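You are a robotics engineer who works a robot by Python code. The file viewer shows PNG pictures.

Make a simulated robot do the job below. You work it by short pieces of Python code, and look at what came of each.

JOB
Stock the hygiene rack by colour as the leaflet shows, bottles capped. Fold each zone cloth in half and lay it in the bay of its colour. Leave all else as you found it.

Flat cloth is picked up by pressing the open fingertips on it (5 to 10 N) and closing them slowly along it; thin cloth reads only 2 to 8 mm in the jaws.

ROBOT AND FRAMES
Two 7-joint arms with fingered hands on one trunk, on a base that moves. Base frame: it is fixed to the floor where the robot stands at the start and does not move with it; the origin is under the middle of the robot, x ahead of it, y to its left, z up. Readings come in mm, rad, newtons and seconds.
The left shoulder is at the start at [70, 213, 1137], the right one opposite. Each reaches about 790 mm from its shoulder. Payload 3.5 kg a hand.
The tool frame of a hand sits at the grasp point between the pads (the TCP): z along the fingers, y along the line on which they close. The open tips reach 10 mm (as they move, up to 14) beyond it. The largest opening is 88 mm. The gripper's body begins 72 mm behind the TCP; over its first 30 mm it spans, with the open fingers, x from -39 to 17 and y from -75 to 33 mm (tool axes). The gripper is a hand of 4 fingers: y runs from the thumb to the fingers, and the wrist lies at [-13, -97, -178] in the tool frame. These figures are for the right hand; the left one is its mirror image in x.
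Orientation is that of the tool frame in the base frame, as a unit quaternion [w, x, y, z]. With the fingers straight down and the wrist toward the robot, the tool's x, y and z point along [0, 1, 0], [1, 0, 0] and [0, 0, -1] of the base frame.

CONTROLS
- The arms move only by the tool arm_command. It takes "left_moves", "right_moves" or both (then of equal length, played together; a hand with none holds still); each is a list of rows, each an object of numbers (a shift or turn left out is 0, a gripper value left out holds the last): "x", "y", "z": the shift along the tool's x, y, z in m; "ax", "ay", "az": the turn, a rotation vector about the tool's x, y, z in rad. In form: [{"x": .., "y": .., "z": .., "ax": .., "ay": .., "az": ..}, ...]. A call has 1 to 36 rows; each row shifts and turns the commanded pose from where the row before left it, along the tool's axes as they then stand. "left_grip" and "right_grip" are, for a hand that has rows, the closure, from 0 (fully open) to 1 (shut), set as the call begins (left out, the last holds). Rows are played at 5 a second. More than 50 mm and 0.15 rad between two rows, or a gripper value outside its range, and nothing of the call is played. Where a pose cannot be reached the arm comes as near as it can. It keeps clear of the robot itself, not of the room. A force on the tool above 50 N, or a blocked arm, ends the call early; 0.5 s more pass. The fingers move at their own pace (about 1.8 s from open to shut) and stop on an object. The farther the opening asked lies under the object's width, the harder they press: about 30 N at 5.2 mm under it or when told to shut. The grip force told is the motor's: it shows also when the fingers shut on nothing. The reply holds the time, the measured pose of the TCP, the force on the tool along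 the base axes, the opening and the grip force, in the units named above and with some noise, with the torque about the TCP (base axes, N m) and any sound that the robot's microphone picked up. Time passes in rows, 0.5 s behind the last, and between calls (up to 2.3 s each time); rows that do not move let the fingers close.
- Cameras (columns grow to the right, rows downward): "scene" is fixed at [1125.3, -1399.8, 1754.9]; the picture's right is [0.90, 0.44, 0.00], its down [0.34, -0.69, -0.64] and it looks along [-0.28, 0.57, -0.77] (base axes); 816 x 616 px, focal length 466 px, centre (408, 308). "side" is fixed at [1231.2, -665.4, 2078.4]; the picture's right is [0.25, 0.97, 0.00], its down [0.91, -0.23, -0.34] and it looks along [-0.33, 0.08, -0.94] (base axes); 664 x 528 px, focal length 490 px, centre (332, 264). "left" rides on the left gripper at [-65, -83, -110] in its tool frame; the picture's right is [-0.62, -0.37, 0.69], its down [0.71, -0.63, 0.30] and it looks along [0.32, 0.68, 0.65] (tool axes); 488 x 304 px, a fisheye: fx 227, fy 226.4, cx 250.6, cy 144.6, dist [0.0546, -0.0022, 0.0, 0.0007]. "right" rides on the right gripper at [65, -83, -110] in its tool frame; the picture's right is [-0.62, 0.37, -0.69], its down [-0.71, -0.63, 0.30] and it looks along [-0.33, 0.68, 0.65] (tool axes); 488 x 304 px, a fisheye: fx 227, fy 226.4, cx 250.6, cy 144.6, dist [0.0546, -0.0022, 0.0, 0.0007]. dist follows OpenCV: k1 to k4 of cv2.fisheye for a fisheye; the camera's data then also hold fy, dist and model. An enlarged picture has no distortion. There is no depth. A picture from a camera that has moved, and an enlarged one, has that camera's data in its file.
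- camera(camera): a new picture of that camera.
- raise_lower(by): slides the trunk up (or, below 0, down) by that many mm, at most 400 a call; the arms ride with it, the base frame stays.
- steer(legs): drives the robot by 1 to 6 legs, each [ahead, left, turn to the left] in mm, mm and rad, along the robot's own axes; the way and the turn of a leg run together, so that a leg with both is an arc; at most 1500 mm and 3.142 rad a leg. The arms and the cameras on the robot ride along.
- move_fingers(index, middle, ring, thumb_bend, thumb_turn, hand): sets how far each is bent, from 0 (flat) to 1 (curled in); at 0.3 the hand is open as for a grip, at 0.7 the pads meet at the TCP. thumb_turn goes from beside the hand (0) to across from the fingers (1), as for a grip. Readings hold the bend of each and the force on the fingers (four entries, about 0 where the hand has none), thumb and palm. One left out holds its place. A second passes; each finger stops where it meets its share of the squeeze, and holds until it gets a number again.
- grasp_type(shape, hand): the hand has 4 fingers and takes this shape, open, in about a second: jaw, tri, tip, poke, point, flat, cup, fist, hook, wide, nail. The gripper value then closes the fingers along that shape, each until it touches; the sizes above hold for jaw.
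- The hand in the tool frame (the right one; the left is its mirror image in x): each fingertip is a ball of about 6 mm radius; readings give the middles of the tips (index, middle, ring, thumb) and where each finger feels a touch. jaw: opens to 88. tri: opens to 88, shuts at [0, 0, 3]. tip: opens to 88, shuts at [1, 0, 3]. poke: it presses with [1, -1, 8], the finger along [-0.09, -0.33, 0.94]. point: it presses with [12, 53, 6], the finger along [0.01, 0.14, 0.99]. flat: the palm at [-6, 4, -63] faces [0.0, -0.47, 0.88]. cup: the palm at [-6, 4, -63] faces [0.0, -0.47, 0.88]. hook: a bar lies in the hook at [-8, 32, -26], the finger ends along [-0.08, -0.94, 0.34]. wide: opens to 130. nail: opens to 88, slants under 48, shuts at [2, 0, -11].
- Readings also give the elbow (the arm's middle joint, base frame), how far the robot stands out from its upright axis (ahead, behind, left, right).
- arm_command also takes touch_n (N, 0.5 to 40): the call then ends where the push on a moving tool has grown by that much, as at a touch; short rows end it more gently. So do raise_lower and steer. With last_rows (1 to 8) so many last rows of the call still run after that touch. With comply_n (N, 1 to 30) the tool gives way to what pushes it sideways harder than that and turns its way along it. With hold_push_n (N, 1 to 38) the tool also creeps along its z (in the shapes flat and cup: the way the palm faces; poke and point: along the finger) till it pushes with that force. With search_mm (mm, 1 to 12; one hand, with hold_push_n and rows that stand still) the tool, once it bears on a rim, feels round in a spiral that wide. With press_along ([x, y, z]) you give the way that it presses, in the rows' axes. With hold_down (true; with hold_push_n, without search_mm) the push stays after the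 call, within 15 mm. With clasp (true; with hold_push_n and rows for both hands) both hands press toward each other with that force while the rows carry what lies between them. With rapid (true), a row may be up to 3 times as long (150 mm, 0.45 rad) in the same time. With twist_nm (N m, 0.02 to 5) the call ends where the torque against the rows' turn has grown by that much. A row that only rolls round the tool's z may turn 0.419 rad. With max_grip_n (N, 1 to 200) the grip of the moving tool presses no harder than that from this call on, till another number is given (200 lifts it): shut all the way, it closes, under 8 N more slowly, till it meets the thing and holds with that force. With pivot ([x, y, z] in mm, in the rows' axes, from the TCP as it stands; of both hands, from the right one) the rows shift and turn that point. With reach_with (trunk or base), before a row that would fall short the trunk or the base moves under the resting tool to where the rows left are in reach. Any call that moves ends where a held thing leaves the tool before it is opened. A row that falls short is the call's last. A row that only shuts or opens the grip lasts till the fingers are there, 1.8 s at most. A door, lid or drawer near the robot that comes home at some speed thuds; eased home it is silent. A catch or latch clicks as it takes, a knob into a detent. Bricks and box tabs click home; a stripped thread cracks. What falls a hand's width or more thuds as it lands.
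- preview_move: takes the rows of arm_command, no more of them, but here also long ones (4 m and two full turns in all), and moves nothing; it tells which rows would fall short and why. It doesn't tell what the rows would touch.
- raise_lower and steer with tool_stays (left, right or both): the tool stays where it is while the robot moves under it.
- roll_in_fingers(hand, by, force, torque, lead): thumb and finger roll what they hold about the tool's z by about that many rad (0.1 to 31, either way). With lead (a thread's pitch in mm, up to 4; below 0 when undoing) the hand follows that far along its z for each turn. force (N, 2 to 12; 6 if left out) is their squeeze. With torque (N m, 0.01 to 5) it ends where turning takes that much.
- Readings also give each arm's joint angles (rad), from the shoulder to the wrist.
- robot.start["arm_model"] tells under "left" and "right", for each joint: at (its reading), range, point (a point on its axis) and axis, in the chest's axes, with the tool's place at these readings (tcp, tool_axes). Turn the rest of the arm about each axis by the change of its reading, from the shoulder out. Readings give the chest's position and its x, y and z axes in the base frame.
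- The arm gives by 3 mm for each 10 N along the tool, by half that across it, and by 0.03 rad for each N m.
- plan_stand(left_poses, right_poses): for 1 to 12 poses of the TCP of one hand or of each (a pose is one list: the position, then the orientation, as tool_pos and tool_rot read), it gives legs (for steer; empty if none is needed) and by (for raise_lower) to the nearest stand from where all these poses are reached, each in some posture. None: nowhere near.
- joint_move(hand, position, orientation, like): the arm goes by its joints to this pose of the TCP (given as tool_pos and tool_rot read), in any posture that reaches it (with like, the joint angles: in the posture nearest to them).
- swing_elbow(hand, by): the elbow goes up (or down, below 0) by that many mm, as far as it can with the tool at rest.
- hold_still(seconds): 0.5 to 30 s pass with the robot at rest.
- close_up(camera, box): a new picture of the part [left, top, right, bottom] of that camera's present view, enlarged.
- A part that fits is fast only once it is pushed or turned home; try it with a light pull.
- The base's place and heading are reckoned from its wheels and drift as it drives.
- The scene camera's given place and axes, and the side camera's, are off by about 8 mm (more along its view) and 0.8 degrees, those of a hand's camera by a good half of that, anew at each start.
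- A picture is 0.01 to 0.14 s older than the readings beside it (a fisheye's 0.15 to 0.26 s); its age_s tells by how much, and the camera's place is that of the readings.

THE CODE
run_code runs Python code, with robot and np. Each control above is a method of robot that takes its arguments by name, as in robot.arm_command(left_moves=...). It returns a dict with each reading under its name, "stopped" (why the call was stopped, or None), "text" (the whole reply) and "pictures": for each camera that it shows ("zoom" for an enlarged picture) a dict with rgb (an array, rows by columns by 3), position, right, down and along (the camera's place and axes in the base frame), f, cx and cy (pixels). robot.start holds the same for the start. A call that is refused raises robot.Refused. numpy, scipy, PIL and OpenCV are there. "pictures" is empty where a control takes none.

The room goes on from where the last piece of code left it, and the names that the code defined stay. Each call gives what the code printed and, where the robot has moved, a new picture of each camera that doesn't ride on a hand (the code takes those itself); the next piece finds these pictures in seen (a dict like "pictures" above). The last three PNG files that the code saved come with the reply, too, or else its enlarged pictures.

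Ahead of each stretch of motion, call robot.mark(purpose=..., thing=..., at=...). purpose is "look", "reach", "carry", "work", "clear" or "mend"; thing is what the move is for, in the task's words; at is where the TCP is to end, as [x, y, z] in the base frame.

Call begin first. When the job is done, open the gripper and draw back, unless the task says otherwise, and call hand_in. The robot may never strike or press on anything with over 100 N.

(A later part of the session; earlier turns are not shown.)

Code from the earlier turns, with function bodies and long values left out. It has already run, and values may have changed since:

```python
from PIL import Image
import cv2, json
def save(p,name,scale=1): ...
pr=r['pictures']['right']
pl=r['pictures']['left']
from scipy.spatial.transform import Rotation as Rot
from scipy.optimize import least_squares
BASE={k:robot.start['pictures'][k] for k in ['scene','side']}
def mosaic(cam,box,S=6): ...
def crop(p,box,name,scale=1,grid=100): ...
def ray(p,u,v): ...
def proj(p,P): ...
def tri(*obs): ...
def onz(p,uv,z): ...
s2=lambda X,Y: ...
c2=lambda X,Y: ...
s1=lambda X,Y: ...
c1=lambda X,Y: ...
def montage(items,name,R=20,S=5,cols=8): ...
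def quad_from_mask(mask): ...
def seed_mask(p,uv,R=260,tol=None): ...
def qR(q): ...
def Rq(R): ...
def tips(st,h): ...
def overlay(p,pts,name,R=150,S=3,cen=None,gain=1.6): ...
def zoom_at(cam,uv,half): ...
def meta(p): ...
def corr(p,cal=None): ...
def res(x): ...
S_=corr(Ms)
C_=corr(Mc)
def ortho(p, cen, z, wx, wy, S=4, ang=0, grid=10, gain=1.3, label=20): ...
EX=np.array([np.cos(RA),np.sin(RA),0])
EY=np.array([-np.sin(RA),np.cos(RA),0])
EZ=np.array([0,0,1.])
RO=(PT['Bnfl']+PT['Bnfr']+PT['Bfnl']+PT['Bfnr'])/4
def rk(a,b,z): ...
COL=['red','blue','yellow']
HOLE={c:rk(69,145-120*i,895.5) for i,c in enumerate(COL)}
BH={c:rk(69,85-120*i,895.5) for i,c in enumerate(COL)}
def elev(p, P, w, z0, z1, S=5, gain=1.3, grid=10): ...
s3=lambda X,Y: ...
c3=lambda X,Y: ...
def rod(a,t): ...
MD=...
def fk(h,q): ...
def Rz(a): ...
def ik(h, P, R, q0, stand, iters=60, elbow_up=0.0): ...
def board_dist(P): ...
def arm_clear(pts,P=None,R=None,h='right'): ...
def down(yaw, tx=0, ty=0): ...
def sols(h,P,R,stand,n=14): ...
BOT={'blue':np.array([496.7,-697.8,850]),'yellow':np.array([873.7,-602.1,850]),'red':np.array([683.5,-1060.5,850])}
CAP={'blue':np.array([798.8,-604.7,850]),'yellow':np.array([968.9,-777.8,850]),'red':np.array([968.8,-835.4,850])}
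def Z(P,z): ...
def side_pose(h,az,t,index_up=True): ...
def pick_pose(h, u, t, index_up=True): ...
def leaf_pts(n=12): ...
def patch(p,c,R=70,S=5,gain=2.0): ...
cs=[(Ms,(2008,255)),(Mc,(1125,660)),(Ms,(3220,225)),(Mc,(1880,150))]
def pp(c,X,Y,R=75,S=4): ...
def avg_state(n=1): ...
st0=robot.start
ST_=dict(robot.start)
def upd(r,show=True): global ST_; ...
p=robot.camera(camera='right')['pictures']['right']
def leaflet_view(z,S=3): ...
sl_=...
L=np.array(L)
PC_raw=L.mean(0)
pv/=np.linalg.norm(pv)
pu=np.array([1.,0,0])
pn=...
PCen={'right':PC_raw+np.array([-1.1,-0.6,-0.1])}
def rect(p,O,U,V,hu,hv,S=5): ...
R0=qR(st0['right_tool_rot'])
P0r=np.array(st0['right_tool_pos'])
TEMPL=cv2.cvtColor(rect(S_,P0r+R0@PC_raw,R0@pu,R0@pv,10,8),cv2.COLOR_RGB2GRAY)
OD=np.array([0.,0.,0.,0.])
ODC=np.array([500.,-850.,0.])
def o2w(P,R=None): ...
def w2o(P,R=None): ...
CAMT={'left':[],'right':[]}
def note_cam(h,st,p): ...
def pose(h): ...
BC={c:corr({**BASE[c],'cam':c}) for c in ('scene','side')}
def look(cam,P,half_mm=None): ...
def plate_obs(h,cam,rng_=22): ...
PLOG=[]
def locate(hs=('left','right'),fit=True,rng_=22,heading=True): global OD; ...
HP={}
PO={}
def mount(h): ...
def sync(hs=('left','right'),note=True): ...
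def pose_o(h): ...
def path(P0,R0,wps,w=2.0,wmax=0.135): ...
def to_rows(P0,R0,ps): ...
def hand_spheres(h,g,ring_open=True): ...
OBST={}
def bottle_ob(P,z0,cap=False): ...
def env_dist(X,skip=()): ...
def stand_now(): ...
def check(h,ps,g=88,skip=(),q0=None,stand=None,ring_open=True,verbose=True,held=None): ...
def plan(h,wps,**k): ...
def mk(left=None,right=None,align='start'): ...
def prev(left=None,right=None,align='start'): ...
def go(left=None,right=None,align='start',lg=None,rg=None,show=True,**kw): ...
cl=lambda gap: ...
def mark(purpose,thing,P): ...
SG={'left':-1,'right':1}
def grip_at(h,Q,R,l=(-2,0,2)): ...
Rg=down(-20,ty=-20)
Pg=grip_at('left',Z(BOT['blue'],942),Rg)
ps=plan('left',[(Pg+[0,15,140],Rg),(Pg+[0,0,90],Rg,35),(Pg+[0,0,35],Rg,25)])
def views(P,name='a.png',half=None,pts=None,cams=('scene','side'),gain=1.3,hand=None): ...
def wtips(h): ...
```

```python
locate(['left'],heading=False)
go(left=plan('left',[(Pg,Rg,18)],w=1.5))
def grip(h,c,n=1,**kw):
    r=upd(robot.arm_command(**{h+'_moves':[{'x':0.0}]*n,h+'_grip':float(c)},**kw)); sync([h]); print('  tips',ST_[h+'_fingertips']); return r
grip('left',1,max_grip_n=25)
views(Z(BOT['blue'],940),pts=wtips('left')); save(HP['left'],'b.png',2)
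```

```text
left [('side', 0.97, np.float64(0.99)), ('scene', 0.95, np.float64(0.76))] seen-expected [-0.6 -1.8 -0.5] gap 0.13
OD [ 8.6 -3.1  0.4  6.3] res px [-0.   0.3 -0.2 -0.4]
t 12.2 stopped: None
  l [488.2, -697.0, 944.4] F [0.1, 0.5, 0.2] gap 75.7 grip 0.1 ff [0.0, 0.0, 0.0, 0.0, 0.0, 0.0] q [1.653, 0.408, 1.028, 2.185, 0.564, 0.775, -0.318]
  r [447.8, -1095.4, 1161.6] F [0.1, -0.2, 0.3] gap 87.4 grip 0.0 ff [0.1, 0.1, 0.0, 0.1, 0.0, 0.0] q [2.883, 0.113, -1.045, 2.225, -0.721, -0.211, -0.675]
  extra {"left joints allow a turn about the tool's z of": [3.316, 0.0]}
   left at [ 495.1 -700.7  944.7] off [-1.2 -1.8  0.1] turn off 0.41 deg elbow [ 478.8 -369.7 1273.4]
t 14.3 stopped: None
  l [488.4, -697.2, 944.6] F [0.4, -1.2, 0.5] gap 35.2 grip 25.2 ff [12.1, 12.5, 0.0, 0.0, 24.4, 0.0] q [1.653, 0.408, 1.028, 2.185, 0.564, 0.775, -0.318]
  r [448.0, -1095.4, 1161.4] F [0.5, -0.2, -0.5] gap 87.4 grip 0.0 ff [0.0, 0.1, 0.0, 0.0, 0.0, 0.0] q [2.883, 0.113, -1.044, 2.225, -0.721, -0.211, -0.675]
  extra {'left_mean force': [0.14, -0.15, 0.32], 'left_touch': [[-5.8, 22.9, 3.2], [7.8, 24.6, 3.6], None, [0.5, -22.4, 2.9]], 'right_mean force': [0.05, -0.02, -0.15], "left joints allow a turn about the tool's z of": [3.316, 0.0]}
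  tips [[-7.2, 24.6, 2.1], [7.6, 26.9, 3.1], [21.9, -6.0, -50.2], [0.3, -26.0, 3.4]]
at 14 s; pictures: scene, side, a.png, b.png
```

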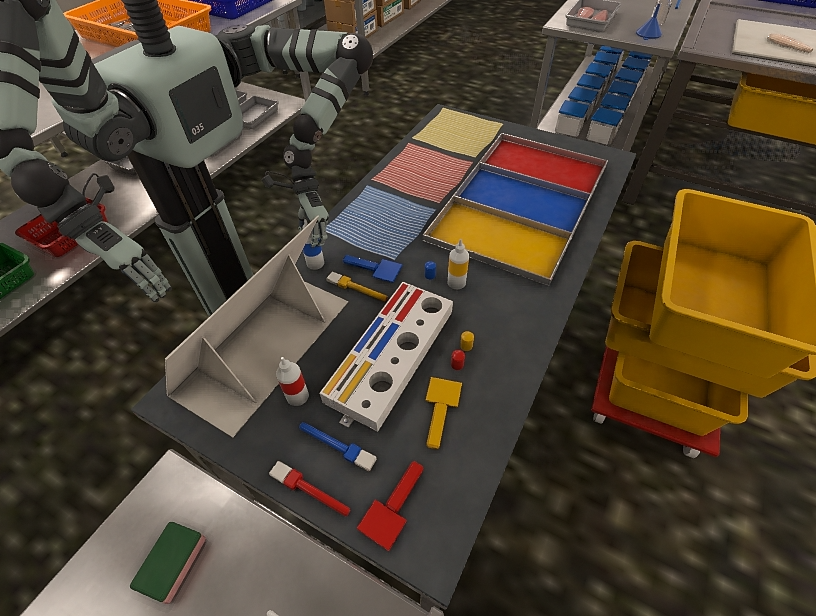

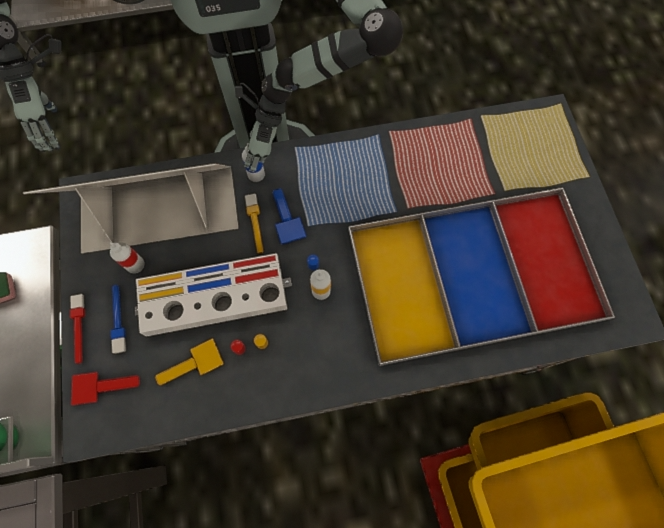

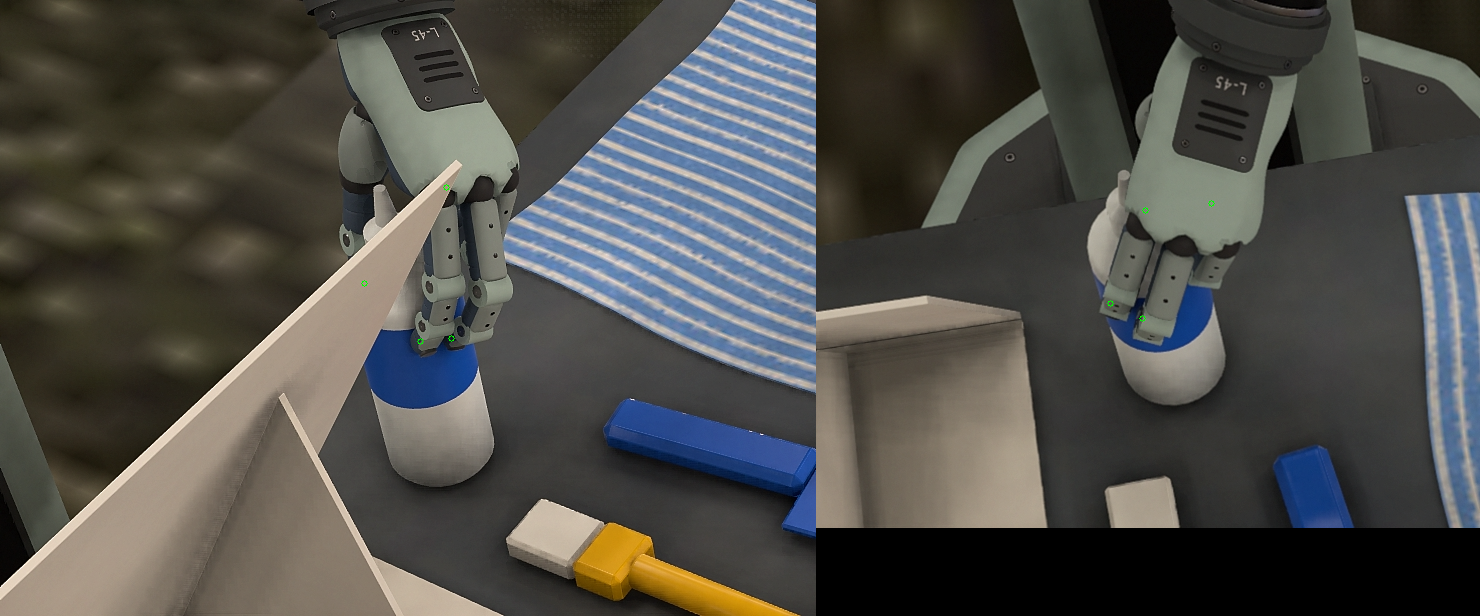

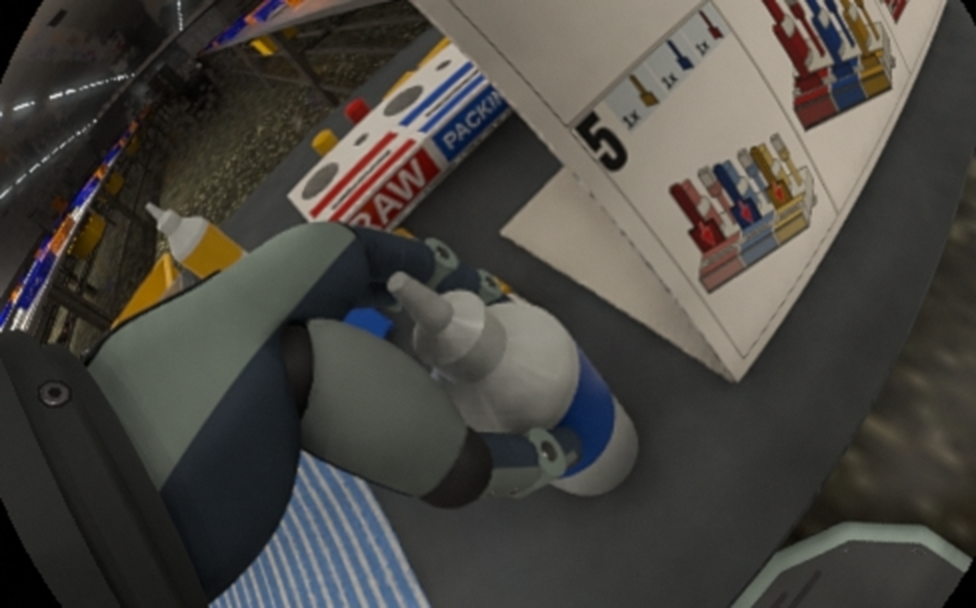

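```python
def hand_spheres(h,g,ring_open=True):
    S=[]
    for x in (5,-9)+((-23,) if ring_open else ()):
        S+=[((x,g/2+5,2 if x>-20 else 0),6.5),((x,max(g/2+8,14+g*0.43),-14),8),((x*1.1,26+g*0.28,-36),9),((x*1.2,26+g*0.1,-55),9),((x*1.25,22,-70),11)]
    if not ring_open: S+=[((-28,22,-70),11),((-26,24,-45),9),((-23,5,-34),8),((-21,-6,-48),7)]
    S+=[((0,-g/2-5,2),6.5),((0,-(g*0.43+11),-17),9),((0,-(22+g*0.22),-38),12),((-2,-38,-62),17),((-11,-2,-88),27),((-11,-35,-105),28),((-12,-55,-124),37),((65,-86,-114),25),((35,-72,-125),12),((-12.6,-96.8,-177.8),38)]
    c=np.array([s[0] for s in S],float); c[:,0]*=1 if h=='right' else -1
    return c,np.array([s[1] for s in S],float)
class Sim:
    def __init__(s,h,stand,q=None):
        s.h=h; s.stand=stand; s.q=np.array(ST_[h+'_joint angles'] if q is None else q)
        p,r,_,_=fk(h,s.q); B=Rz(stand[2]); s.P=B@p+np.array([stand[0],stand[1],stand[3]]); s.R=B@r
    def go(s,name,wps,g=50,skip=(),tri=True):
        ps=path(s.P,s.R,wps); print('   ',name,end=': ')
        s.q,e,am,w=check(s.h,ps,g=g,skip=skip,q0=s.q,stand=s.stand,ring_open=not tri); s.P,s.R=ps[-1]; return s
import copy
OB0=copy.deepcopy(OBST)
def ob_full(cap=True):
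    OBST.clear()
    for c in COL: OBST['bottle '+c]=bottle_ob(HOLE[c],855,cap)
U=lambda z:np.array([0,0,z],float)
for stand in [(330,-830,-0.055,1267),(330,-870,-0.055,1267)]:
    print(stand); OBST.clear()
    Rs=Sim('right',stand)
    Rr=down(70,ty=20); Rh=down(45,ty=20)
    Rs.go('red bottle',[(Z(BOT['red'],1180),Rr),(Z(BOT['red'],944),Rr)],g=76)
    Rs.go('red hole',[(Z(BOT['red'],1130),Rr),(Z(HOLE['red'],1130),Rh),(Z(HOLE['red'],950),Rh)])
    Rs.go('red cap',[(Z(HOLE['red'],1060),Rh),(Z(CAP['red'],1040),down(20)),(Z(CAP['red'],880),down(20))])
    Rs.go('red top',[(Z(CAP['red'],1060),down(20)),(Z(HOLE['red'],1060),down(30)),(Z(HOLE['red'],1000),down(30))])
    ob_full()
    t=15
    Rp=pick_pose('right',[1,-0.04,0],t,False); Rf=side_pose('right',0,t,False)
    Rs.go('blue brush',[(Z(HOLE['red'],1080),down(30)),(np.array([858,-1123,1060.]),Rp),(np.array([858,-1123,860.]),Rp)])
    Rs.go('blue BH',[(np.array([858,-1123,1000.]),Rp),(Z(BH['blue'],1150)+[20,-120,0],Rf),(Z(BH['blue'],1120),Rf),(Z(BH['blue'],985),Rf)],g=40)
    Rp=pick_pose('right',[-1,0.05,0],t,False)
    Rs.go('red brush',[(Z(BH['blue'],1120),Rf),(np.array([860,-1100,1100.]),down(20)),(np.array([780,-1216,1000.]),Rp),(np.array([780,-1216,860.]),Rp)])
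    Rs.go('red BH',[(np.array([780,-1216,1000.]),Rp),(np.array([860,-1100,1100.]),down(20)),(Z(BH['red'],1150)+[20,-120,0],Rf),(Z(BH['red'],1120),Rf),(Z(BH['red'],985),Rf)],g=40)
OBST.clear(); OBST.update(copy.deepcopy(OB0))
```

```text
(330, -830, -0.055, 1267)
    red bottle: right 18 rows; ik err 0.1 arm-stand 79 lim 0.08 {'board': (28, 15)} q end [2.02, 0.24, -0.38, 1.82, -0.96, -0.45, -1.26]
    red hole: right 19 rows; ik err 0.1 arm-stand 82 lim 0.04 {'board': (28, 1)} q end [1.85, -0.36, 0.11, 1.15, -0.53, -0.15, -0.12]
    red cap: right 13 rows; ik err 0.1 arm-stand 79 lim 0.03 {'table': (22, 12), 'rack': (37, 12)} q end [1.6, -0.37, 0.02, 0.82, -0.01, -0.14, -0.03]
    red top: right 11 rows; ik err 0.1 arm-stand 88 lim 0.03 {'table': (33, 0), 'rack': (39, 0)} q end [2.11, -0.37, 0.58, 1.45, 0.26, 0.02, -0.17]
    blue brush: right 17 rows; ik err 19.6 arm-stand 19 lim 0.04 {'table': (-1, 16), 'rack': (17, 16), 'bottle red': (9, 0)} q end [1.32, 0.38, 0.61, 0.43, -0.0, -1.38, -1.88]
    blue BH: right 23 rows; ik err 11.2 arm-stand 19 lim 0.03 {'table': (11, 0), 'rack': (21, 0), 'bottle blue': (10, 22), 'bottle yellow': (11, 22)} q end [1.7, 0.05, -0.02, 1.85, -1.44, 0.81, -2.97]
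    red brush: right 36 rows; ik err 2.4 arm-stand 42 lim 0.03 {'table': (-1, 35), 'bottle blue': (6, 0), 'bottle yellow': (7, 0)} q end [1.79, -0.06, -0.1, 1.72, 0.55, 0.13, 1.72]
    red BH: right 39 rows; ik err 0.1 arm-stand 47 lim 0.03 {'table': (11, 0), 'rack': (35, 38), 'bottle red': (10, 38), 'bottle blue': (11, 38)} q end [1.82, -0.37, 0.07, 1.75, -0.94, 1.15, -2.36]
(330, -870, -0.055, 1267)
    red bottle: right 18 rows; ik err 0.1 arm-stand 85 lim 0.07 {'board': (28, 15)} q end [2.02, 0.15, -0.33, 1.88, -0.95, -0.36, -1.22]
    red hole: right 19 rows; ik err 0.1 arm-stand 88 lim 0.03 {'board': (28, 1)} q end [1.79, -0.37, 0.28, 1.05, -0.36, -0.23, -0.17]
    red cap: right 13 rows; ik err 0.1 arm-stand 59 lim 0.03 {'table': (22, 12), 'rack': (37, 12)} q end [1.5, -0.37, 0.28, 0.63, 0.22, -0.2, -0.27]
    red top: right 11 rows; ik err 0.1 arm-stand 70 lim 0.03 {'table': (33, 0), 'rack': (39, 0)} q end [1.98, -0.37, 0.77, 1.28, 0.49, -0.0, -0.3]
    blue brush: right 17 rows; ik err 3.3 arm-stand 3 lim 0.04 {'table': (-1, 16), 'rack': (17, 16), 'bottle red': (9, 0)} q end [1.23, 0.24, 0.64, 0.2, 0.0, -1.46, -1.83]
    blue BH: right 23 rows; ik err 0.1 arm-stand 21 lim 0.03 {'table': (11, 0), 'rack': (21, 0), 'bottle blue': (10, 22), 'bottle yellow': (11, 22)} q end [1.69, 0.03, 0.12, 1.85, -1.31, 0.87, -2.97]
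    red brush: right 36 rows; ik err 0.1 arm-stand 47 lim 0.04 {'table': (-1, 35), 'bottle blue': (6, 0), 'bottle yellow': (7, 0)} q end [1.78, 0.03, 0.16, 1.71, 0.82, 0.16, 1.68]
    red BH: right 39 rows; ik err 0.1 arm-stand 47 lim 0.03 {'table': (11, 0), 'rack': (35, 38), 'bottle red': (10, 38), 'bottle blue': (11, 38)} q end [1.82, -0.37, 0.25, 1.71, -0.64, 1.13, -2.22]
at 14 s; pictures: none, as the robot has not moved
```

```python
za=corr({**robot.close_up(camera='scene',box=[90,20,290,171])['pictures']['zoom'],'cam':'scene'})
zb=corr({**robot.close_up(camera='side',box=[170,0,320,119])['pictures']['zoom'],'cam':'side'})
st=stand_now(); B=Rz(st[2]); o=np.array([st[0],st[1],st[3]])
ims=[]
for z in (za,zb):
    im=np.clip(z['rgb']*1.4,0,255).astype(np.uint8)
    cs_=np.array([[x,y,zz] for x in (0,170) for y in (-130,130) for zz in (-160,100)])@B.T+o
    uv=proj(z,cs_)
    for i in range(8):
        for j in range(i):
            if bin(i^j).count('1')==1: cv2.line(im,tuple(uv[i].astype(int).tolist()),tuple(uv[j].astype(int).tolist()),(0,255,0),1)
    ims.append(cv2.copyMakeBorder(im,0,616-im.shape[0],0,0,cv2.BORDER_CONSTANT))
Image.fromarray(np.hstack(ims)).save('a.png'); print(st)
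```

```text
(np.float64(114.80513792255982), np.float64(-657.0255820751407), np.float64(-0.05465478590248669), np.float64(1263.8413666125527))
at 14 s; pictures: a.png
```

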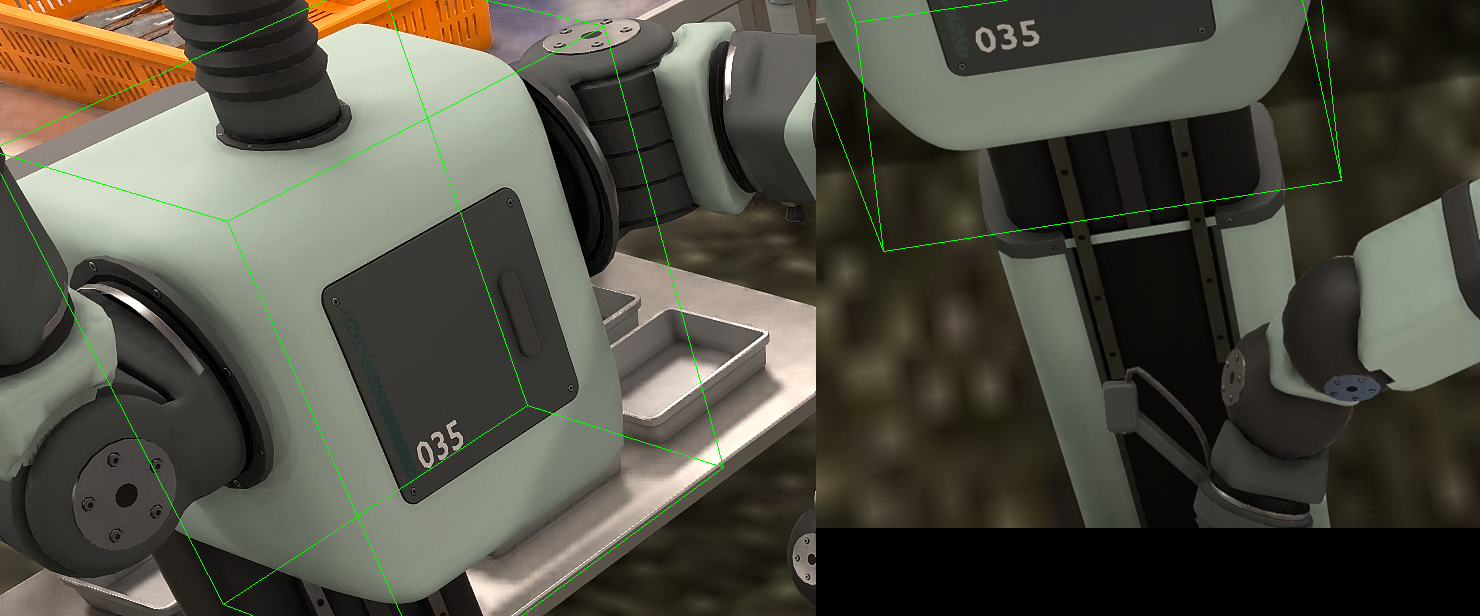

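```python
OBST.pop('bottle blue')
D=np.array([235,-188,0.])
Rb=down(-30,ty=-20); Rr=down(70,ty=20)
Pl,Rl=pose('left')
HELD={'left':(Rl.T@(BOT['blue']-Pl),Rl.T@EZ)}   # bottom of the thing and its axis, in the tool frame
def tcp_for(h,bottom,R): return np.array(bottom,float)-R@HELD[h][0]
def held_spheres(h,L,r): b,u=HELD[h]; return (np.array([b+u*s for s in np.linspace(r,L,6)]),np.full(6,float(r)))
pl_=plan('left',[(Pl+U(50),Rl,25),(tcp_for('left',Z(HOLE['blue'],1000),Rb)-D,Rb)])
pr_=plan('right',[(Z(BOT['red'],1185)-D,Rr)])
check('left',pl_,g=44,held=held_spheres('left',100,24),ring_open=False); check('right',pr_,g=76,ring_open=False)
for h,ps in (('left',pl_),('right',pr_)):
    c,r_=hand_spheres(h,76,False)
    if h=='left': hs=held_spheres('left',100,24); c=np.vstack([c,hs[0]]); r_=np.concatenate([r_,hs[1]])
    print(h,'on the drive',{k:round(min((env_dist(ps[-1][0]+D*s+c@ps[-1][1].T)[k]-r_).min() for s in np.linspace(0,1,20))) for k in ('board','bottle red','bottle yellow')})
prev(pl_,pr_); Image.fromarray(np.zeros((8,8,3),np.uint8)).save('a.png')
```

```text
left 8 rows; ik err 0.1 arm-stand 136 lim 0.28 {'table': (6, 0)} q end [1.97, 0.59, 1.18, 1.88, 0.66, 0.02, -0.58]
right 12 rows; ik err 0.0 arm-stand 176 lim 0.07 {} q end [2.77, 0.14, -0.49, 2.04, -1.1, -0.88, -0.86]
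left on the drive {'board': 69, 'bottle red': 230, 'bottle yellow': 172}
right on the drive {'board': 56, 'bottle red': 172, 'bottle yellow': 457}
preview: every row is in reach
left
at 14 s; pictures: scene, side, a.png
```

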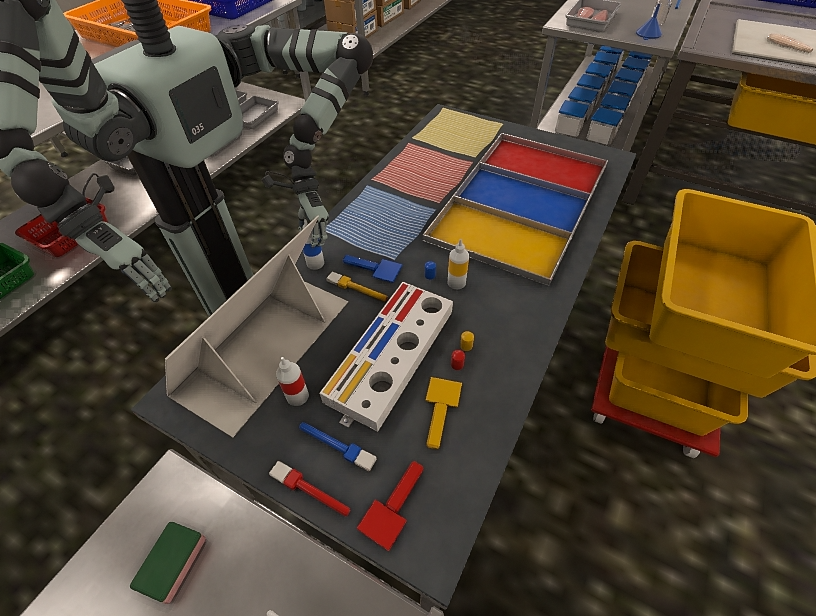

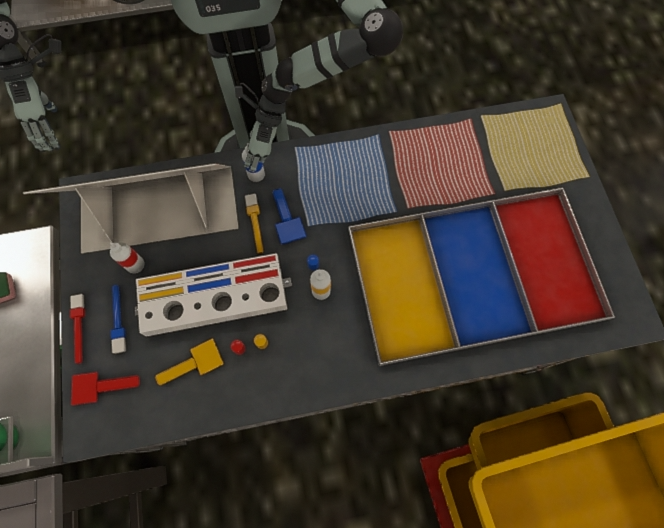

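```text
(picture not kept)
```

```python
mark('carry','blue bottle',tcp_for('left',Z(HOLE['blue'],855),Rb))
upd(robot.grasp_type(shape='tri',hand='right'),False)
go(pl_,pr_,rg=cl(76))
assert ST_['left_finger_gap']>30
r=upd(robot.steer(legs=[[245,-175,0]])); sync(); print(ST_['robot x, y, heading'])
locate(); print(stand_now(), pose('left')[0], pose('right')[0])
P,R=pose('left'); b=P+R@HELD['left'][0]
V=views(b+U(60),pts=[b,b+R@HELD['left'][1]*156])
```

```text
t 18.7 stopped: None
  l [607.7, -661.2, 1094.6] F [-0.4, -0.6, -2.6] gap 34.3 grip 24.6 ff [11.5, 12.8, 0.0, 0.1, 24.6, 0.0] q [1.984, 0.604, 1.168, 1.899, 0.641, 0.035, -0.576]
  r [436.8, -867.0, 1183.5] F [0.4, 0.6, -0.7] gap 76.0 grip 0.1 ff [0.1, 0.0, 0.1, 0.0, 0.0, 0.0] q [2.726, 0.054, -0.581, 2.056, -1.239, -0.831, -0.84]
  extra {'left_touch': [[-6.1, 23.4, 3.5], [8.0, 23.6, 4.3], None, [0.6, -21.9, 2.7]], "left joints allow a turn about the tool's z of": [4.014, -1.92], "right joints allow a turn about the tool's z of": [0.873, -0.873]}
   left at [ 614.1 -662.9 1093.3] off [-0.4  2.5 -1.5] turn off 0.18 deg elbow [ 440.8 -317.6 1359.7]
   right at [ 446.6 -869.8 1183.6] off [-1.9  2.7 -1.4] turn off 0.21 deg elbow [ 307.2 -913.2 1527.9]
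t 21.4 stopped: None
  l [841.9, -853.5, 1093.1] F [-0.9, -0.8, -2.8] gap 34.3 grip 24.9 ff [11.5, 12.8, 0.1, 0.1, 24.6, 0.0] q [1.984, 0.604, 1.166, 1.899, 0.641, 0.035, -0.576]
  r [671.3, -1058.3, 1182.5] F [-0.2, -1.0, 0.5] gap 76.0 grip 0.1 ff [0.1, 0.1, 0.0, 0.1, 0.0, 0.0] q [2.724, 0.056, -0.579, 2.054, -1.237, -0.831, -0.84]
  extra {'left_touch': [[-5.6, 21.2, 3.0], [8.0, 23.7, 3.3], None, [0.4, -22.3, 2.9]]}
[337.7, -841.2, -0.063]
left [('side', 0.95, np.float64(0.9)), ('scene', 0.93, np.float64(0.75))] seen-expected [-1.1  1.5 -0.4] gap 0.01
right [('side', 0.96, np.float64(0.99)), ('scene', 0.86, np.float64(0.54))] seen-expected [-1.7  5.5  1. ] gap 0.36
OD [ 7.8  3.2  0.2 -2.2] res px [ 5.7  0.6  4.6 -3.2 -0.7  0.4 -6.3  3.9]
(np.float64(349.9041551661313), np.float64(-837.8625570342258), np.float64(-0.0652362501559362), np.float64(1267.6216101556618)) [ 849.4 -850.8 1094.4] [  678.6 -1055.9  1183.8]
at 21 s; pictures: scene, side, a.png
```

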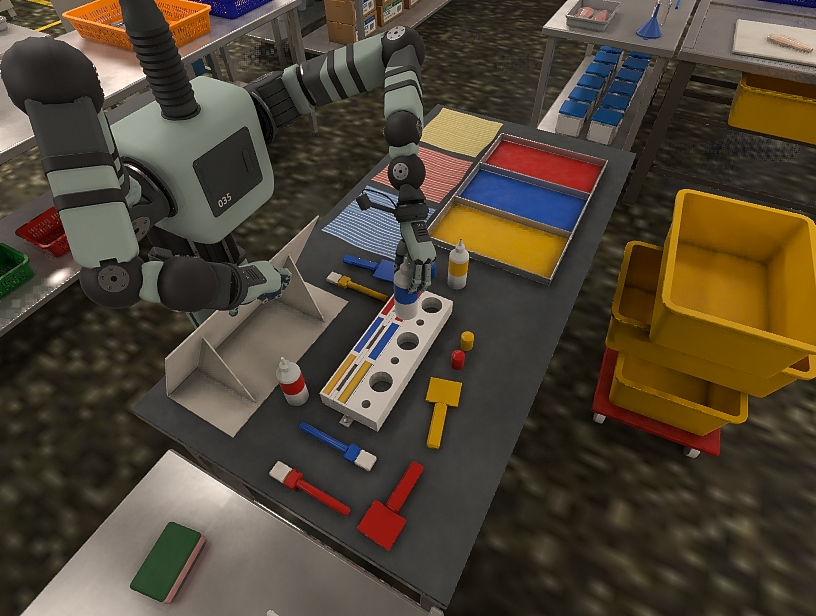

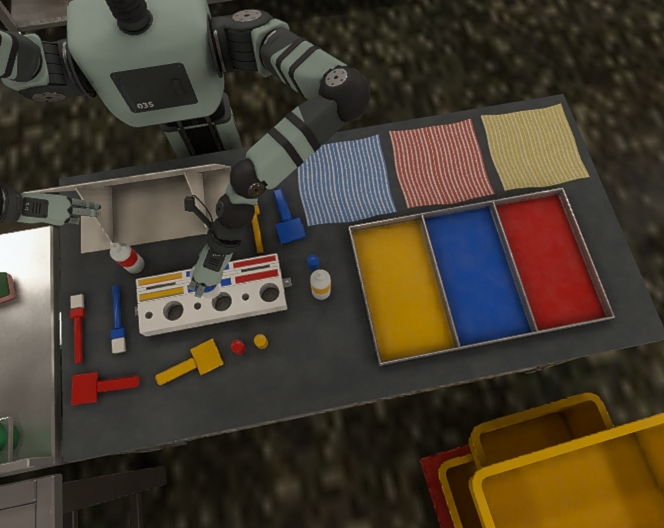

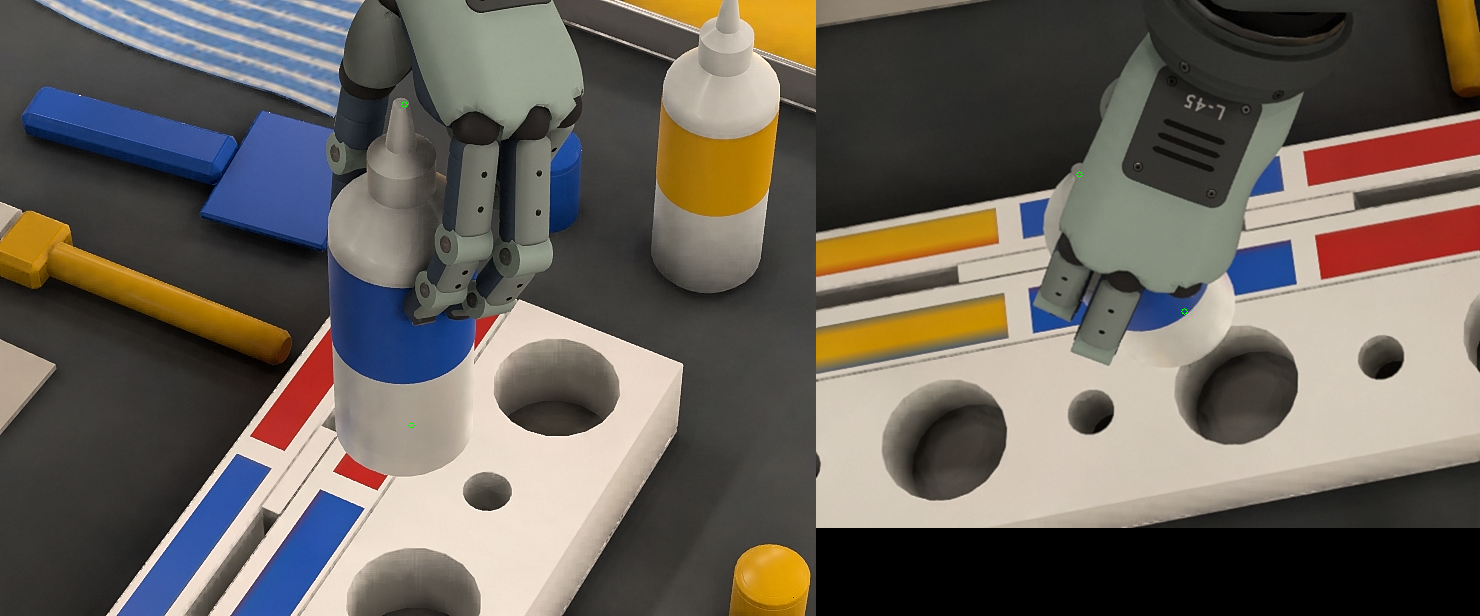

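```python
from scipy.ndimage import map_coordinates, gaussian_filter
def frame(x,R0=np.eye(3)): return np.array(x[:3]),Rot.from_rotvec(np.array(x[3:6])/100).as_matrix()@R0
def arc(cam,r,h,span=80,n=24):
    a0=np.arctan2(cam[1],cam[0]); a=a0+np.radians(np.linspace(-span,span,n))
    return np.stack([r*np.cos(a),r*np.sin(a),np.full(n,h)],1),np.stack([-np.sin(a),np.cos(a),np.zeros(n)],1)
def sil(cam,r,h0,h1,n=14,r1=None):
    a0=np.arctan2(cam[1],cam[0]); d=np.hypot(cam[0],cam[1]); o=[];t=[]
    rr=np.linspace(r,r if r1 is None else r1,n)
    for s in (-1,1):
        a=a0+s*np.arccos(min(r/d,1)); o.append(np.stack([rr*np.cos(a),rr*np.sin(a),np.linspace(h0,h1,n)],1)); t.append(np.tile([0,0,1.],(n,1)))
    return np.vstack(o),np.vstack(t)
def seg(a,b,n=12,m=0.1):
    a=np.array(a,float);b=np.array(b,float); return a+np.linspace(m,1-m,n)[:,None]*(b-a),np.tile((b-a)/np.linalg.norm(b-a),(n,1))
def cat(L): return np.vstack([l[0] for l in L]),np.vstack([l[1] for l in L])
def m_bottle(cam): return cat([sil(cam,24,4,96,16),arc(cam,24.1,50),arc(cam,24.1,97),arc(cam,23.6,0.8,75),sil(cam,11,122,132,4),arc(cam,11,120,70,8)])
def fit(pics,model,P0,R0=np.eye(3),ranges=(12,8,5,3,2),free=(1,1,1,1,1,0),prior=None,name='a.png',minG=5,S=1.6,crop_=None,occl=None):
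    x=np.concatenate([P0,np.zeros(3)]); free=np.array(free,bool)
    ims=[gaussian_filter(p['rgb'].astype(float),(0.8,0.8,0)) for p in pics]
    sig=np.array([10,10,10,5,5,5.]) if prior is None else np.array(prior,float); x00=x.copy()
    for rg in ranges:
        data=[]; P,R=frame(x,R0)
        for p,im in zip(pics,ims):
            X,T=model(R.T@(p['position']-P)); W=P+X@R.T
            uv=proj(p,W); t=proj(p,W+T@R.T*0.5)-uv; t/=np.linalg.norm(t,axis=1)[:,None]; n=np.stack([-t[:,1],t[:,0]],1)
            s=np.arange(-rg-1,rg+1.01,0.25); prof=0
            for o in (-1.5,0,1.5):
                q=uv[:,None]+s[None,:,None]*n[:,None]+o*t[:,None]
                prof=prof+np.stack([map_coordinates(im[...,c],[q[...,1],q[...,0]],order=1,mode='nearest') for c in range(3)],-1)/3
            g=np.linalg.norm(prof[:,8:]-prof[:,:-8],axis=2); s=s[4:-4]
            k=np.argmax(np.sqrt(g)*np.exp(-0.5*(s/(1.2*rg))**2),1); gm=g[np.arange(len(k)),k]
            kk=np.array([max(0,j-4)+np.argmax(gi[max(0,j-4):j+5]) for gi,j in zip(g,k)])
            ok=(gm>minG)&(kk>0)&(kk<len(s)-1)&(uv[:,0]>3)&(uv[:,1]>3)&(uv[:,0]<im.shape[1]-4)&(uv[:,1]<im.shape[0]-4)
            if occl is not None:
                d=p['position']-W; d/=np.linalg.norm(d,axis=1)[:,None]
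                v=occl[0][None]-W[:,None]; al=(v*d[:,None]).sum(2); pe=np.linalg.norm(v-al[...,None]*d[:,None],axis=2)
                ok&=~((al>0)&(pe<occl[1][None]+1)).any(1)
            data.append((p,X[ok],(uv+s[kk][:,None]*n)[ok],n[ok]))
        def f(y):
            xx=x.copy(); xx[free]=y; P,R=frame(xx,R0)
            return np.concatenate([((np.atleast_2d(proj(p,P+X@R.T))-q)*n).sum(1) for p,X,q,n in data if len(X)]+[((xx-x00)/sig)[free]])
        so=least_squares(f,x[free],loss='cauchy',f_scale=max(0.7,rg/5)); x[free]=so.x
    P,R=frame(x,R0); e=so.fun[:-free.sum()]
    try: sd=np.sqrt(np.diag(np.linalg.inv(so.jac.T@so.jac)))
    except Exception: sd=None
    print('fit',P,'axis',np.round(R[:,2],4).tolist(),'n',[len(d[1]) for d in data],'inl %.2f'%np.mean(abs(e)<1),'sd',np.round(sd,2).tolist())
    if name:
        out=[]
        for p,X,q,n in data:
            Xa,_=model(R.T@(p['position']-P)); uv=proj(p,P+Xa@R.T); lo=np.maximum(uv.min(0)-40,0).astype(int); hi=(uv.max(0)+40).astype(int)
            im=cv2.resize(np.clip(p['rgb'][lo[1]:hi[1],lo[0]:hi[0]]*1.2,0,255).astype(np.uint8),None,fx=S,fy=S,interpolation=cv2.INTER_CUBIC)
            for u in uv: cv2.circle(im,tuple(np.round((u-lo+0.5)*S-0.5).astype(int).tolist()),1,(0,255,0),-1)
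            out.append(im)
        H=max(i.shape[0] for i in out); Image.fromarray(np.hstack([cv2.copyMakeBorder(i,0,H-i.shape[0],0,4,cv2.BORDER_CONSTANT) for i in out])).save(name)
    return P,R
def occ(h,g,tri=True):
    c,r_=hand_spheres(h,g,not tri); P,R=pose(h); return P+c@R.T,r_
Py,_=fit([S_,C_],m_bottle,BOT['yellow'],name='b.png')
Pr,_=fit([S_,C_],m_bottle,BOT['red'],name=None)
Pb,Rb_=fit(list(V.values()),m_bottle,b,occl=occ('left',44)); print(b)
```

```text
fit [ 873.8 -601.5  852.8] axis [0.0033, -0.0066, 1.0] n [116, 120] inl 0.74 sd [0.13, 0.18, 0.26, 0.24, 0.17]
fit [  683.5 -1060.3   853.6] axis [0.0084, -0.0036, 1.0] n [117, 119] inl 0.78 sd [0.13, 0.1, 0.21, 0.17, 0.17]
fit [ 850.2 -852.1 1002.9] axis [0.0023, 0.0171, 0.9999] n [100, 24] inl 0.91 sd [0.13, 0.13, 0.22, 0.18, 0.18]
[ 851.4 -848.7  999.6]
at 21 s; pictures: b.png, a.png
```

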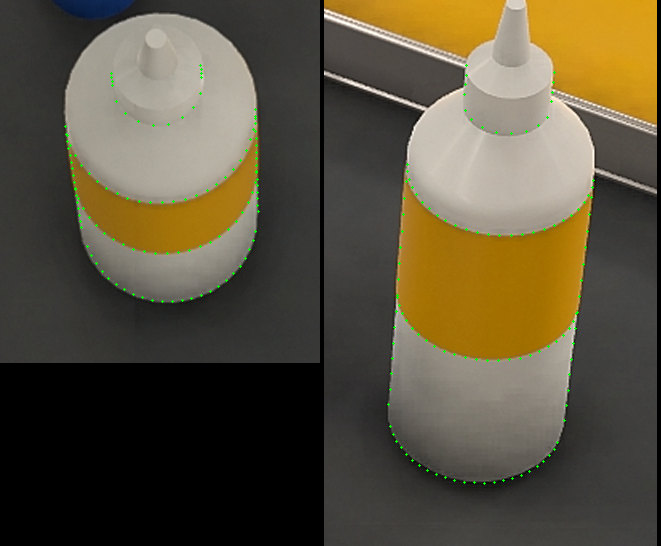

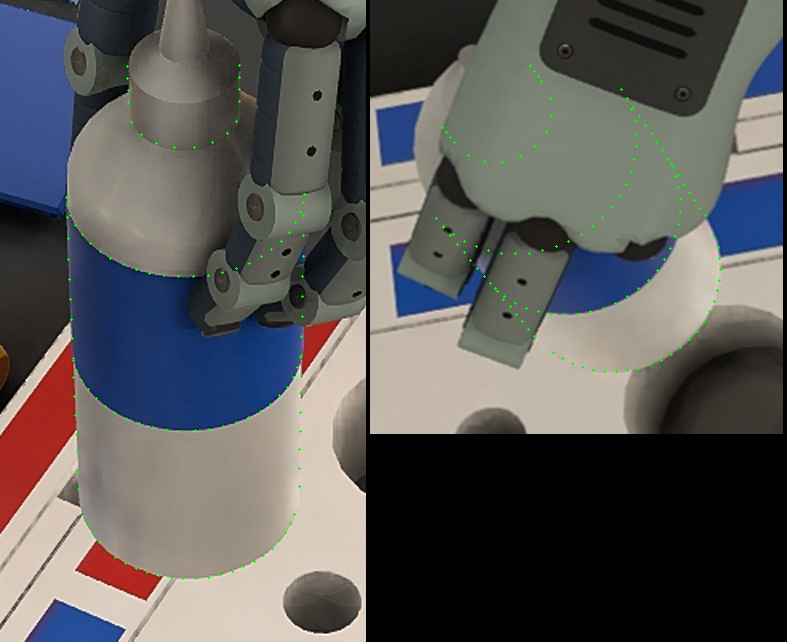

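```python
def m_bottle(cam): return cat([sil(cam,24,6,98,16),arc(cam,24.1,52.5),arc(cam,24.1,100.5),arc(cam,23.9,3.5,75),sil(cam,11,125,135,4),arc(cam,11,123,70,8)])
Py,_=fit([S_,C_],m_bottle,BOT['yellow'],name='b.png')
Pr,_=fit([S_,C_],m_bottle,BOT['red'],name=None)
Pb,Rb_=fit(list(V.values()),m_bottle,b,occl=occ('left',44),name=None)
# exact hole centres
def m_ring(r): 
    def m(cam): return arc(cam,r,0,175,48)
    return m
for c in COL:
    Ph,_=fit([S_,C_],m_ring(25.2),HOLE[c],free=(1,1,1,0,0,0),name=None,ranges=(4,3,2)); print(Ph-HOLE[c]); HOLE[c]=Ph
    Ph,_=fit([S_,C_],m_ring(9.4),BH[c],free=(1,1,1,0,0,0),name=None,ranges=(4,3,2)); print(Ph-BH[c]); BH[c]=Ph
```

```text
fit [ 873.8 -601.8  851. ] axis [0.007, -0.0029, 1.0] n [116, 94] inl 0.80 sd [0.12, 0.13, 0.21, 0.2, 0.22]
fit [  683.3 -1060.1   851.5] axis [0.0158, -0.0107, 0.9998] n [87, 119] inl 0.81 sd [0.13, 0.1, 0.23, 0.14, 0.15]
fit [ 850.2 -852.1 1001.1] axis [0.0084, 0.0058, 0.9999] n [99, 23] inl 0.85 sd [0.13, 0.12, 0.23, 0.19, 0.19]
fit [ 858.  -730.9  895.3] axis [0.0, 0.0, 1.0] n [48, 48] inl 0.97 sd [0.12, 0.12, 0.23]
[-0.   0.2 -0.2]
fit [ 854.8 -790.8  895.3] axis [0.0, 0.0, 1.0] n [48, 48] inl 1.00 sd [0.09, 0.08, 0.18]
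[ 0.   0.2 -0.2]
fit [ 851.6 -850.9  895.5] axis [0.0, 0.0, 1.0] n [48, 48] inl 0.98 sd [0.13, 0.11, 0.25]
[0.1 0.  0. ]
fit [ 848.3 -910.9  895.5] axis [0.0, 0.0, 1.0] n [48, 48] inl 1.00 sd [0.09, 0.07, 0.18]
[ 0.1 -0.   0. ]
fit [ 845.2 -970.9  895.8] axis [0.0, 0.0, 1.0] n [48, 48] inl 0.95 sd [0.14, 0.11, 0.28]
[ 0.2 -0.1  0.3]
fit [  841.9 -1030.8   895.8] axis [0.0, 0.0, 1.0] n [48, 48] inl 1.00 sd [0.09, 0.07, 0.2]
[ 0.2 -0.1  0.3]
at 21 s; pictures: b.png
```

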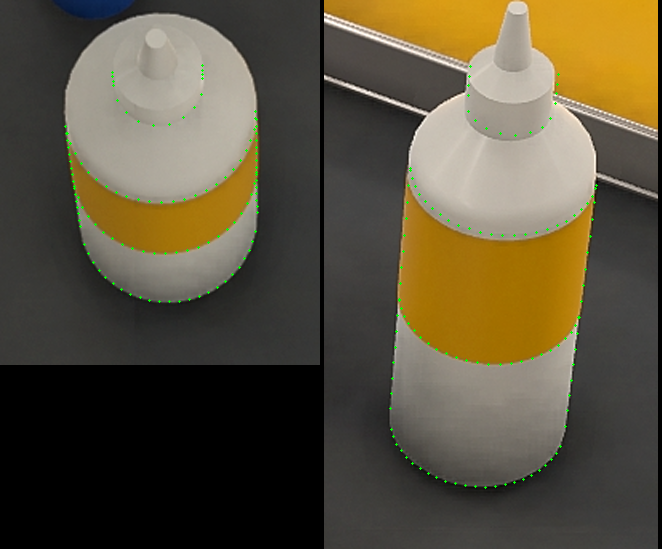

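```python
print(ST_['time'],ST_['left_tool_pos'],ST_['left_finger_gap'])
for c in ('yellow','red'):
    for nm,r_,h_ in (('low',24.1,52),('up',24.1,99),('bot',23.9,3),('neck',11,122)):
        print(c,nm,end=' ')
        fit([S_,C_],lambda cam:arc(cam,r_,0,80,40),BOT[c]+U(h_),free=(1,1,1,0,0,0),name=None,ranges=(6,4,2))
    print(c,'sil',end=' '); fit([S_,C_],lambda cam:sil(cam,24,6,98,30),BOT[c],free=(1,1,0,1,1,0),name=None,ranges=(4,3,2))
```

```text
21.4 [841.9, -853.5, 1093.1] 34.3
yellow low fit [ 874.  -601.9  903.2] axis [0.0, 0.0, 1.0] n [38, 39] inl 0.97 sd [0.1, 0.14, 0.22]
yellow up fit [ 874.2 -601.9  949. ] axis [0.0, 0.0, 1.0] n [40, 40] inl 0.93 sd [0.11, 0.15, 0.24]
yellow bot fit [ 874.  -601.9  854.9] axis [0.0, 0.0, 1.0] n [40, 40] inl 1.00 sd [0.1, 0.12, 0.23]
yellow neck fit [ 873.9 -602.2  971.7] axis [0.0, 0.0, 1.0] n [30, 40] inl 0.87 sd [0.12, 0.17, 0.22]
yellow sil fit [ 873.9 -601.9  850. ] axis [0.0017, -0.0007, 1.0] n [60, 60] inl 0.82 sd [0.16, 0.15, 0.34, 0.34]
red low fit [  683.9 -1060.6   903.8] axis [0.0, 0.0, 1.0] n [40, 40] inl 0.96 sd [0.16, 0.08, 0.22]
red up fit [  683.9 -1060.5   949.3] axis [0.0, 0.0, 1.0] n [40, 40] inl 0.97 sd [0.12, 0.07, 0.19]
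red bot fit [  683.9 -1060.5   855.8] axis [0.0, 0.0, 1.0] n [40, 40] inl 1.00 sd [0.13, 0.07, 0.22]
red neck fit [  683.9 -1060.5   972. ] axis [0.0, 0.0, 1.0] n [37, 36] inl 1.00 sd [0.14, 0.08, 0.2]
red sil fit [  683.8 -1060.5   850. ] axis [-0.0003, 0.0019, 1.0] n [59, 59] inl 0.81 sd [0.14, 0.11, 0.24, 0.33]
at 21 s; pictures: none, as the robot has not moved
```

```python
def m_bottle(cam): return cat([sil(cam,24,7,98,16),arc(cam,24.1,53.5),arc(cam,24.1,99.2),arc(cam,23.9,5.4,75),sil(cam,11,124,134,4),arc(cam,11,121.9,70,8)])
BOT['yellow']=np.array([874.0,-601.9,850]); BOT['red']=np.array([683.9,-1060.5,850])
def measure(h,model,g,mid=60,name='a.png',tri=True,**k):
    P,R=pose(h); b=P+R@HELD[h][0]; Ro=R@HELD[h][2] if len(HELD[h])>2 else np.eye(3)
    V=views(b+Ro[:,2]*mid,name='v.png')
    o=occ(h,g,tri)
    Pb,Rb_=fit(list(V.values()),model,b,R0=Ro,occl=o,name=name,**k); print('   moved vs expected',Pb-b)
    HELD[h]=(R.T@(Pb-P),R.T@Rb_[:,2],R.T@Rb_); return Pb,Rb_
def upright(h,R=None,dirx=None):
    # tool rotation nearest R that makes the held thing's axis vertical
    R=pose(h)[1] if R is None else R
    u=R@HELD[h][1]; ax=np.cross(u,EZ); s=np.linalg.norm(ax)
    R=R if s<1e-9 else rod(ax/s,np.arctan2(s,u@EZ))@R
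    if dirx is not None:
        d=R@HELD[h][2][:,0]; a=np.arctan2(d[0]*dirx[1]-d[1]*dirx[0],d[:2]@dirx[:2]); a=(a+np.pi/2)%np.pi-np.pi/2; R=Rz(a)@R
    return R
Pb,Rb_=measure('left',m_bottle,44)
R1=upright('left'); P1=tcp_for('left',Z(HOLE['blue'],903),R1)
mark('carry','blue bottle',tcp_for('left',Z(HOLE['blue'],855),R1))
go(left=plan('left',[(P1,R1,30)]))
Pb,Rb_=measure('left',m_bottle,44); print('to hole',HOLE['blue']-Pb)
```

```text
fit [ 850.3 -852.5  998.9] axis [-0.0026, 0.0309, 0.9995] n [99, 25] inl 0.93 sd [0.13, 0.14, 0.25, 0.22, 0.17]
   moved vs expected [-1.1 -3.8 -0.7]
t 22.9 stopped: None
  l [842.4, -854.7, 996.5] F [-0.4, -0.3, -2.7] gap 34.3 grip 24.6 ff [11.5, 12.9, 0.0, 0.0, 24.5, 0.0] q [1.798, 0.543, 1.051, 1.831, 0.482, 0.178, -0.7]
  r [670.6, -1059.7, 1182.9] F [-0.5, 0.7, 0.0] gap 76.0 grip 0.1 ff [0.0, 0.1, 0.1, 0.0, 0.1, 0.0] q [2.724, 0.056, -0.579, 2.054, -1.237, -0.831, -0.84]
  extra {'left_touch': [[-6.2, 21.3, 2.8], [8.5, 23.8, 2.8], None, [0.8, -21.9, 2.9]], "left joints allow a turn about the tool's z of": [4.014, -1.92]}
   left at [ 849.8 -850.3  997. ] off [-1.1  1.8 -1.5] turn off 0.18 deg elbow [ 697.7 -514.8 1311.3]
fit [ 851.7 -850.2  903. ] axis [-0.0038, 0.0057, 1.0] n [98, 26] inl 0.96 sd [0.11, 0.11, 0.24, 0.2, 0.16]
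   moved vs expected [ 0.9 -1.1  1.5]
to hole [-0.1 -0.7 -7.5]
at 23 s; pictures: scene, side, v.png, a.png
```

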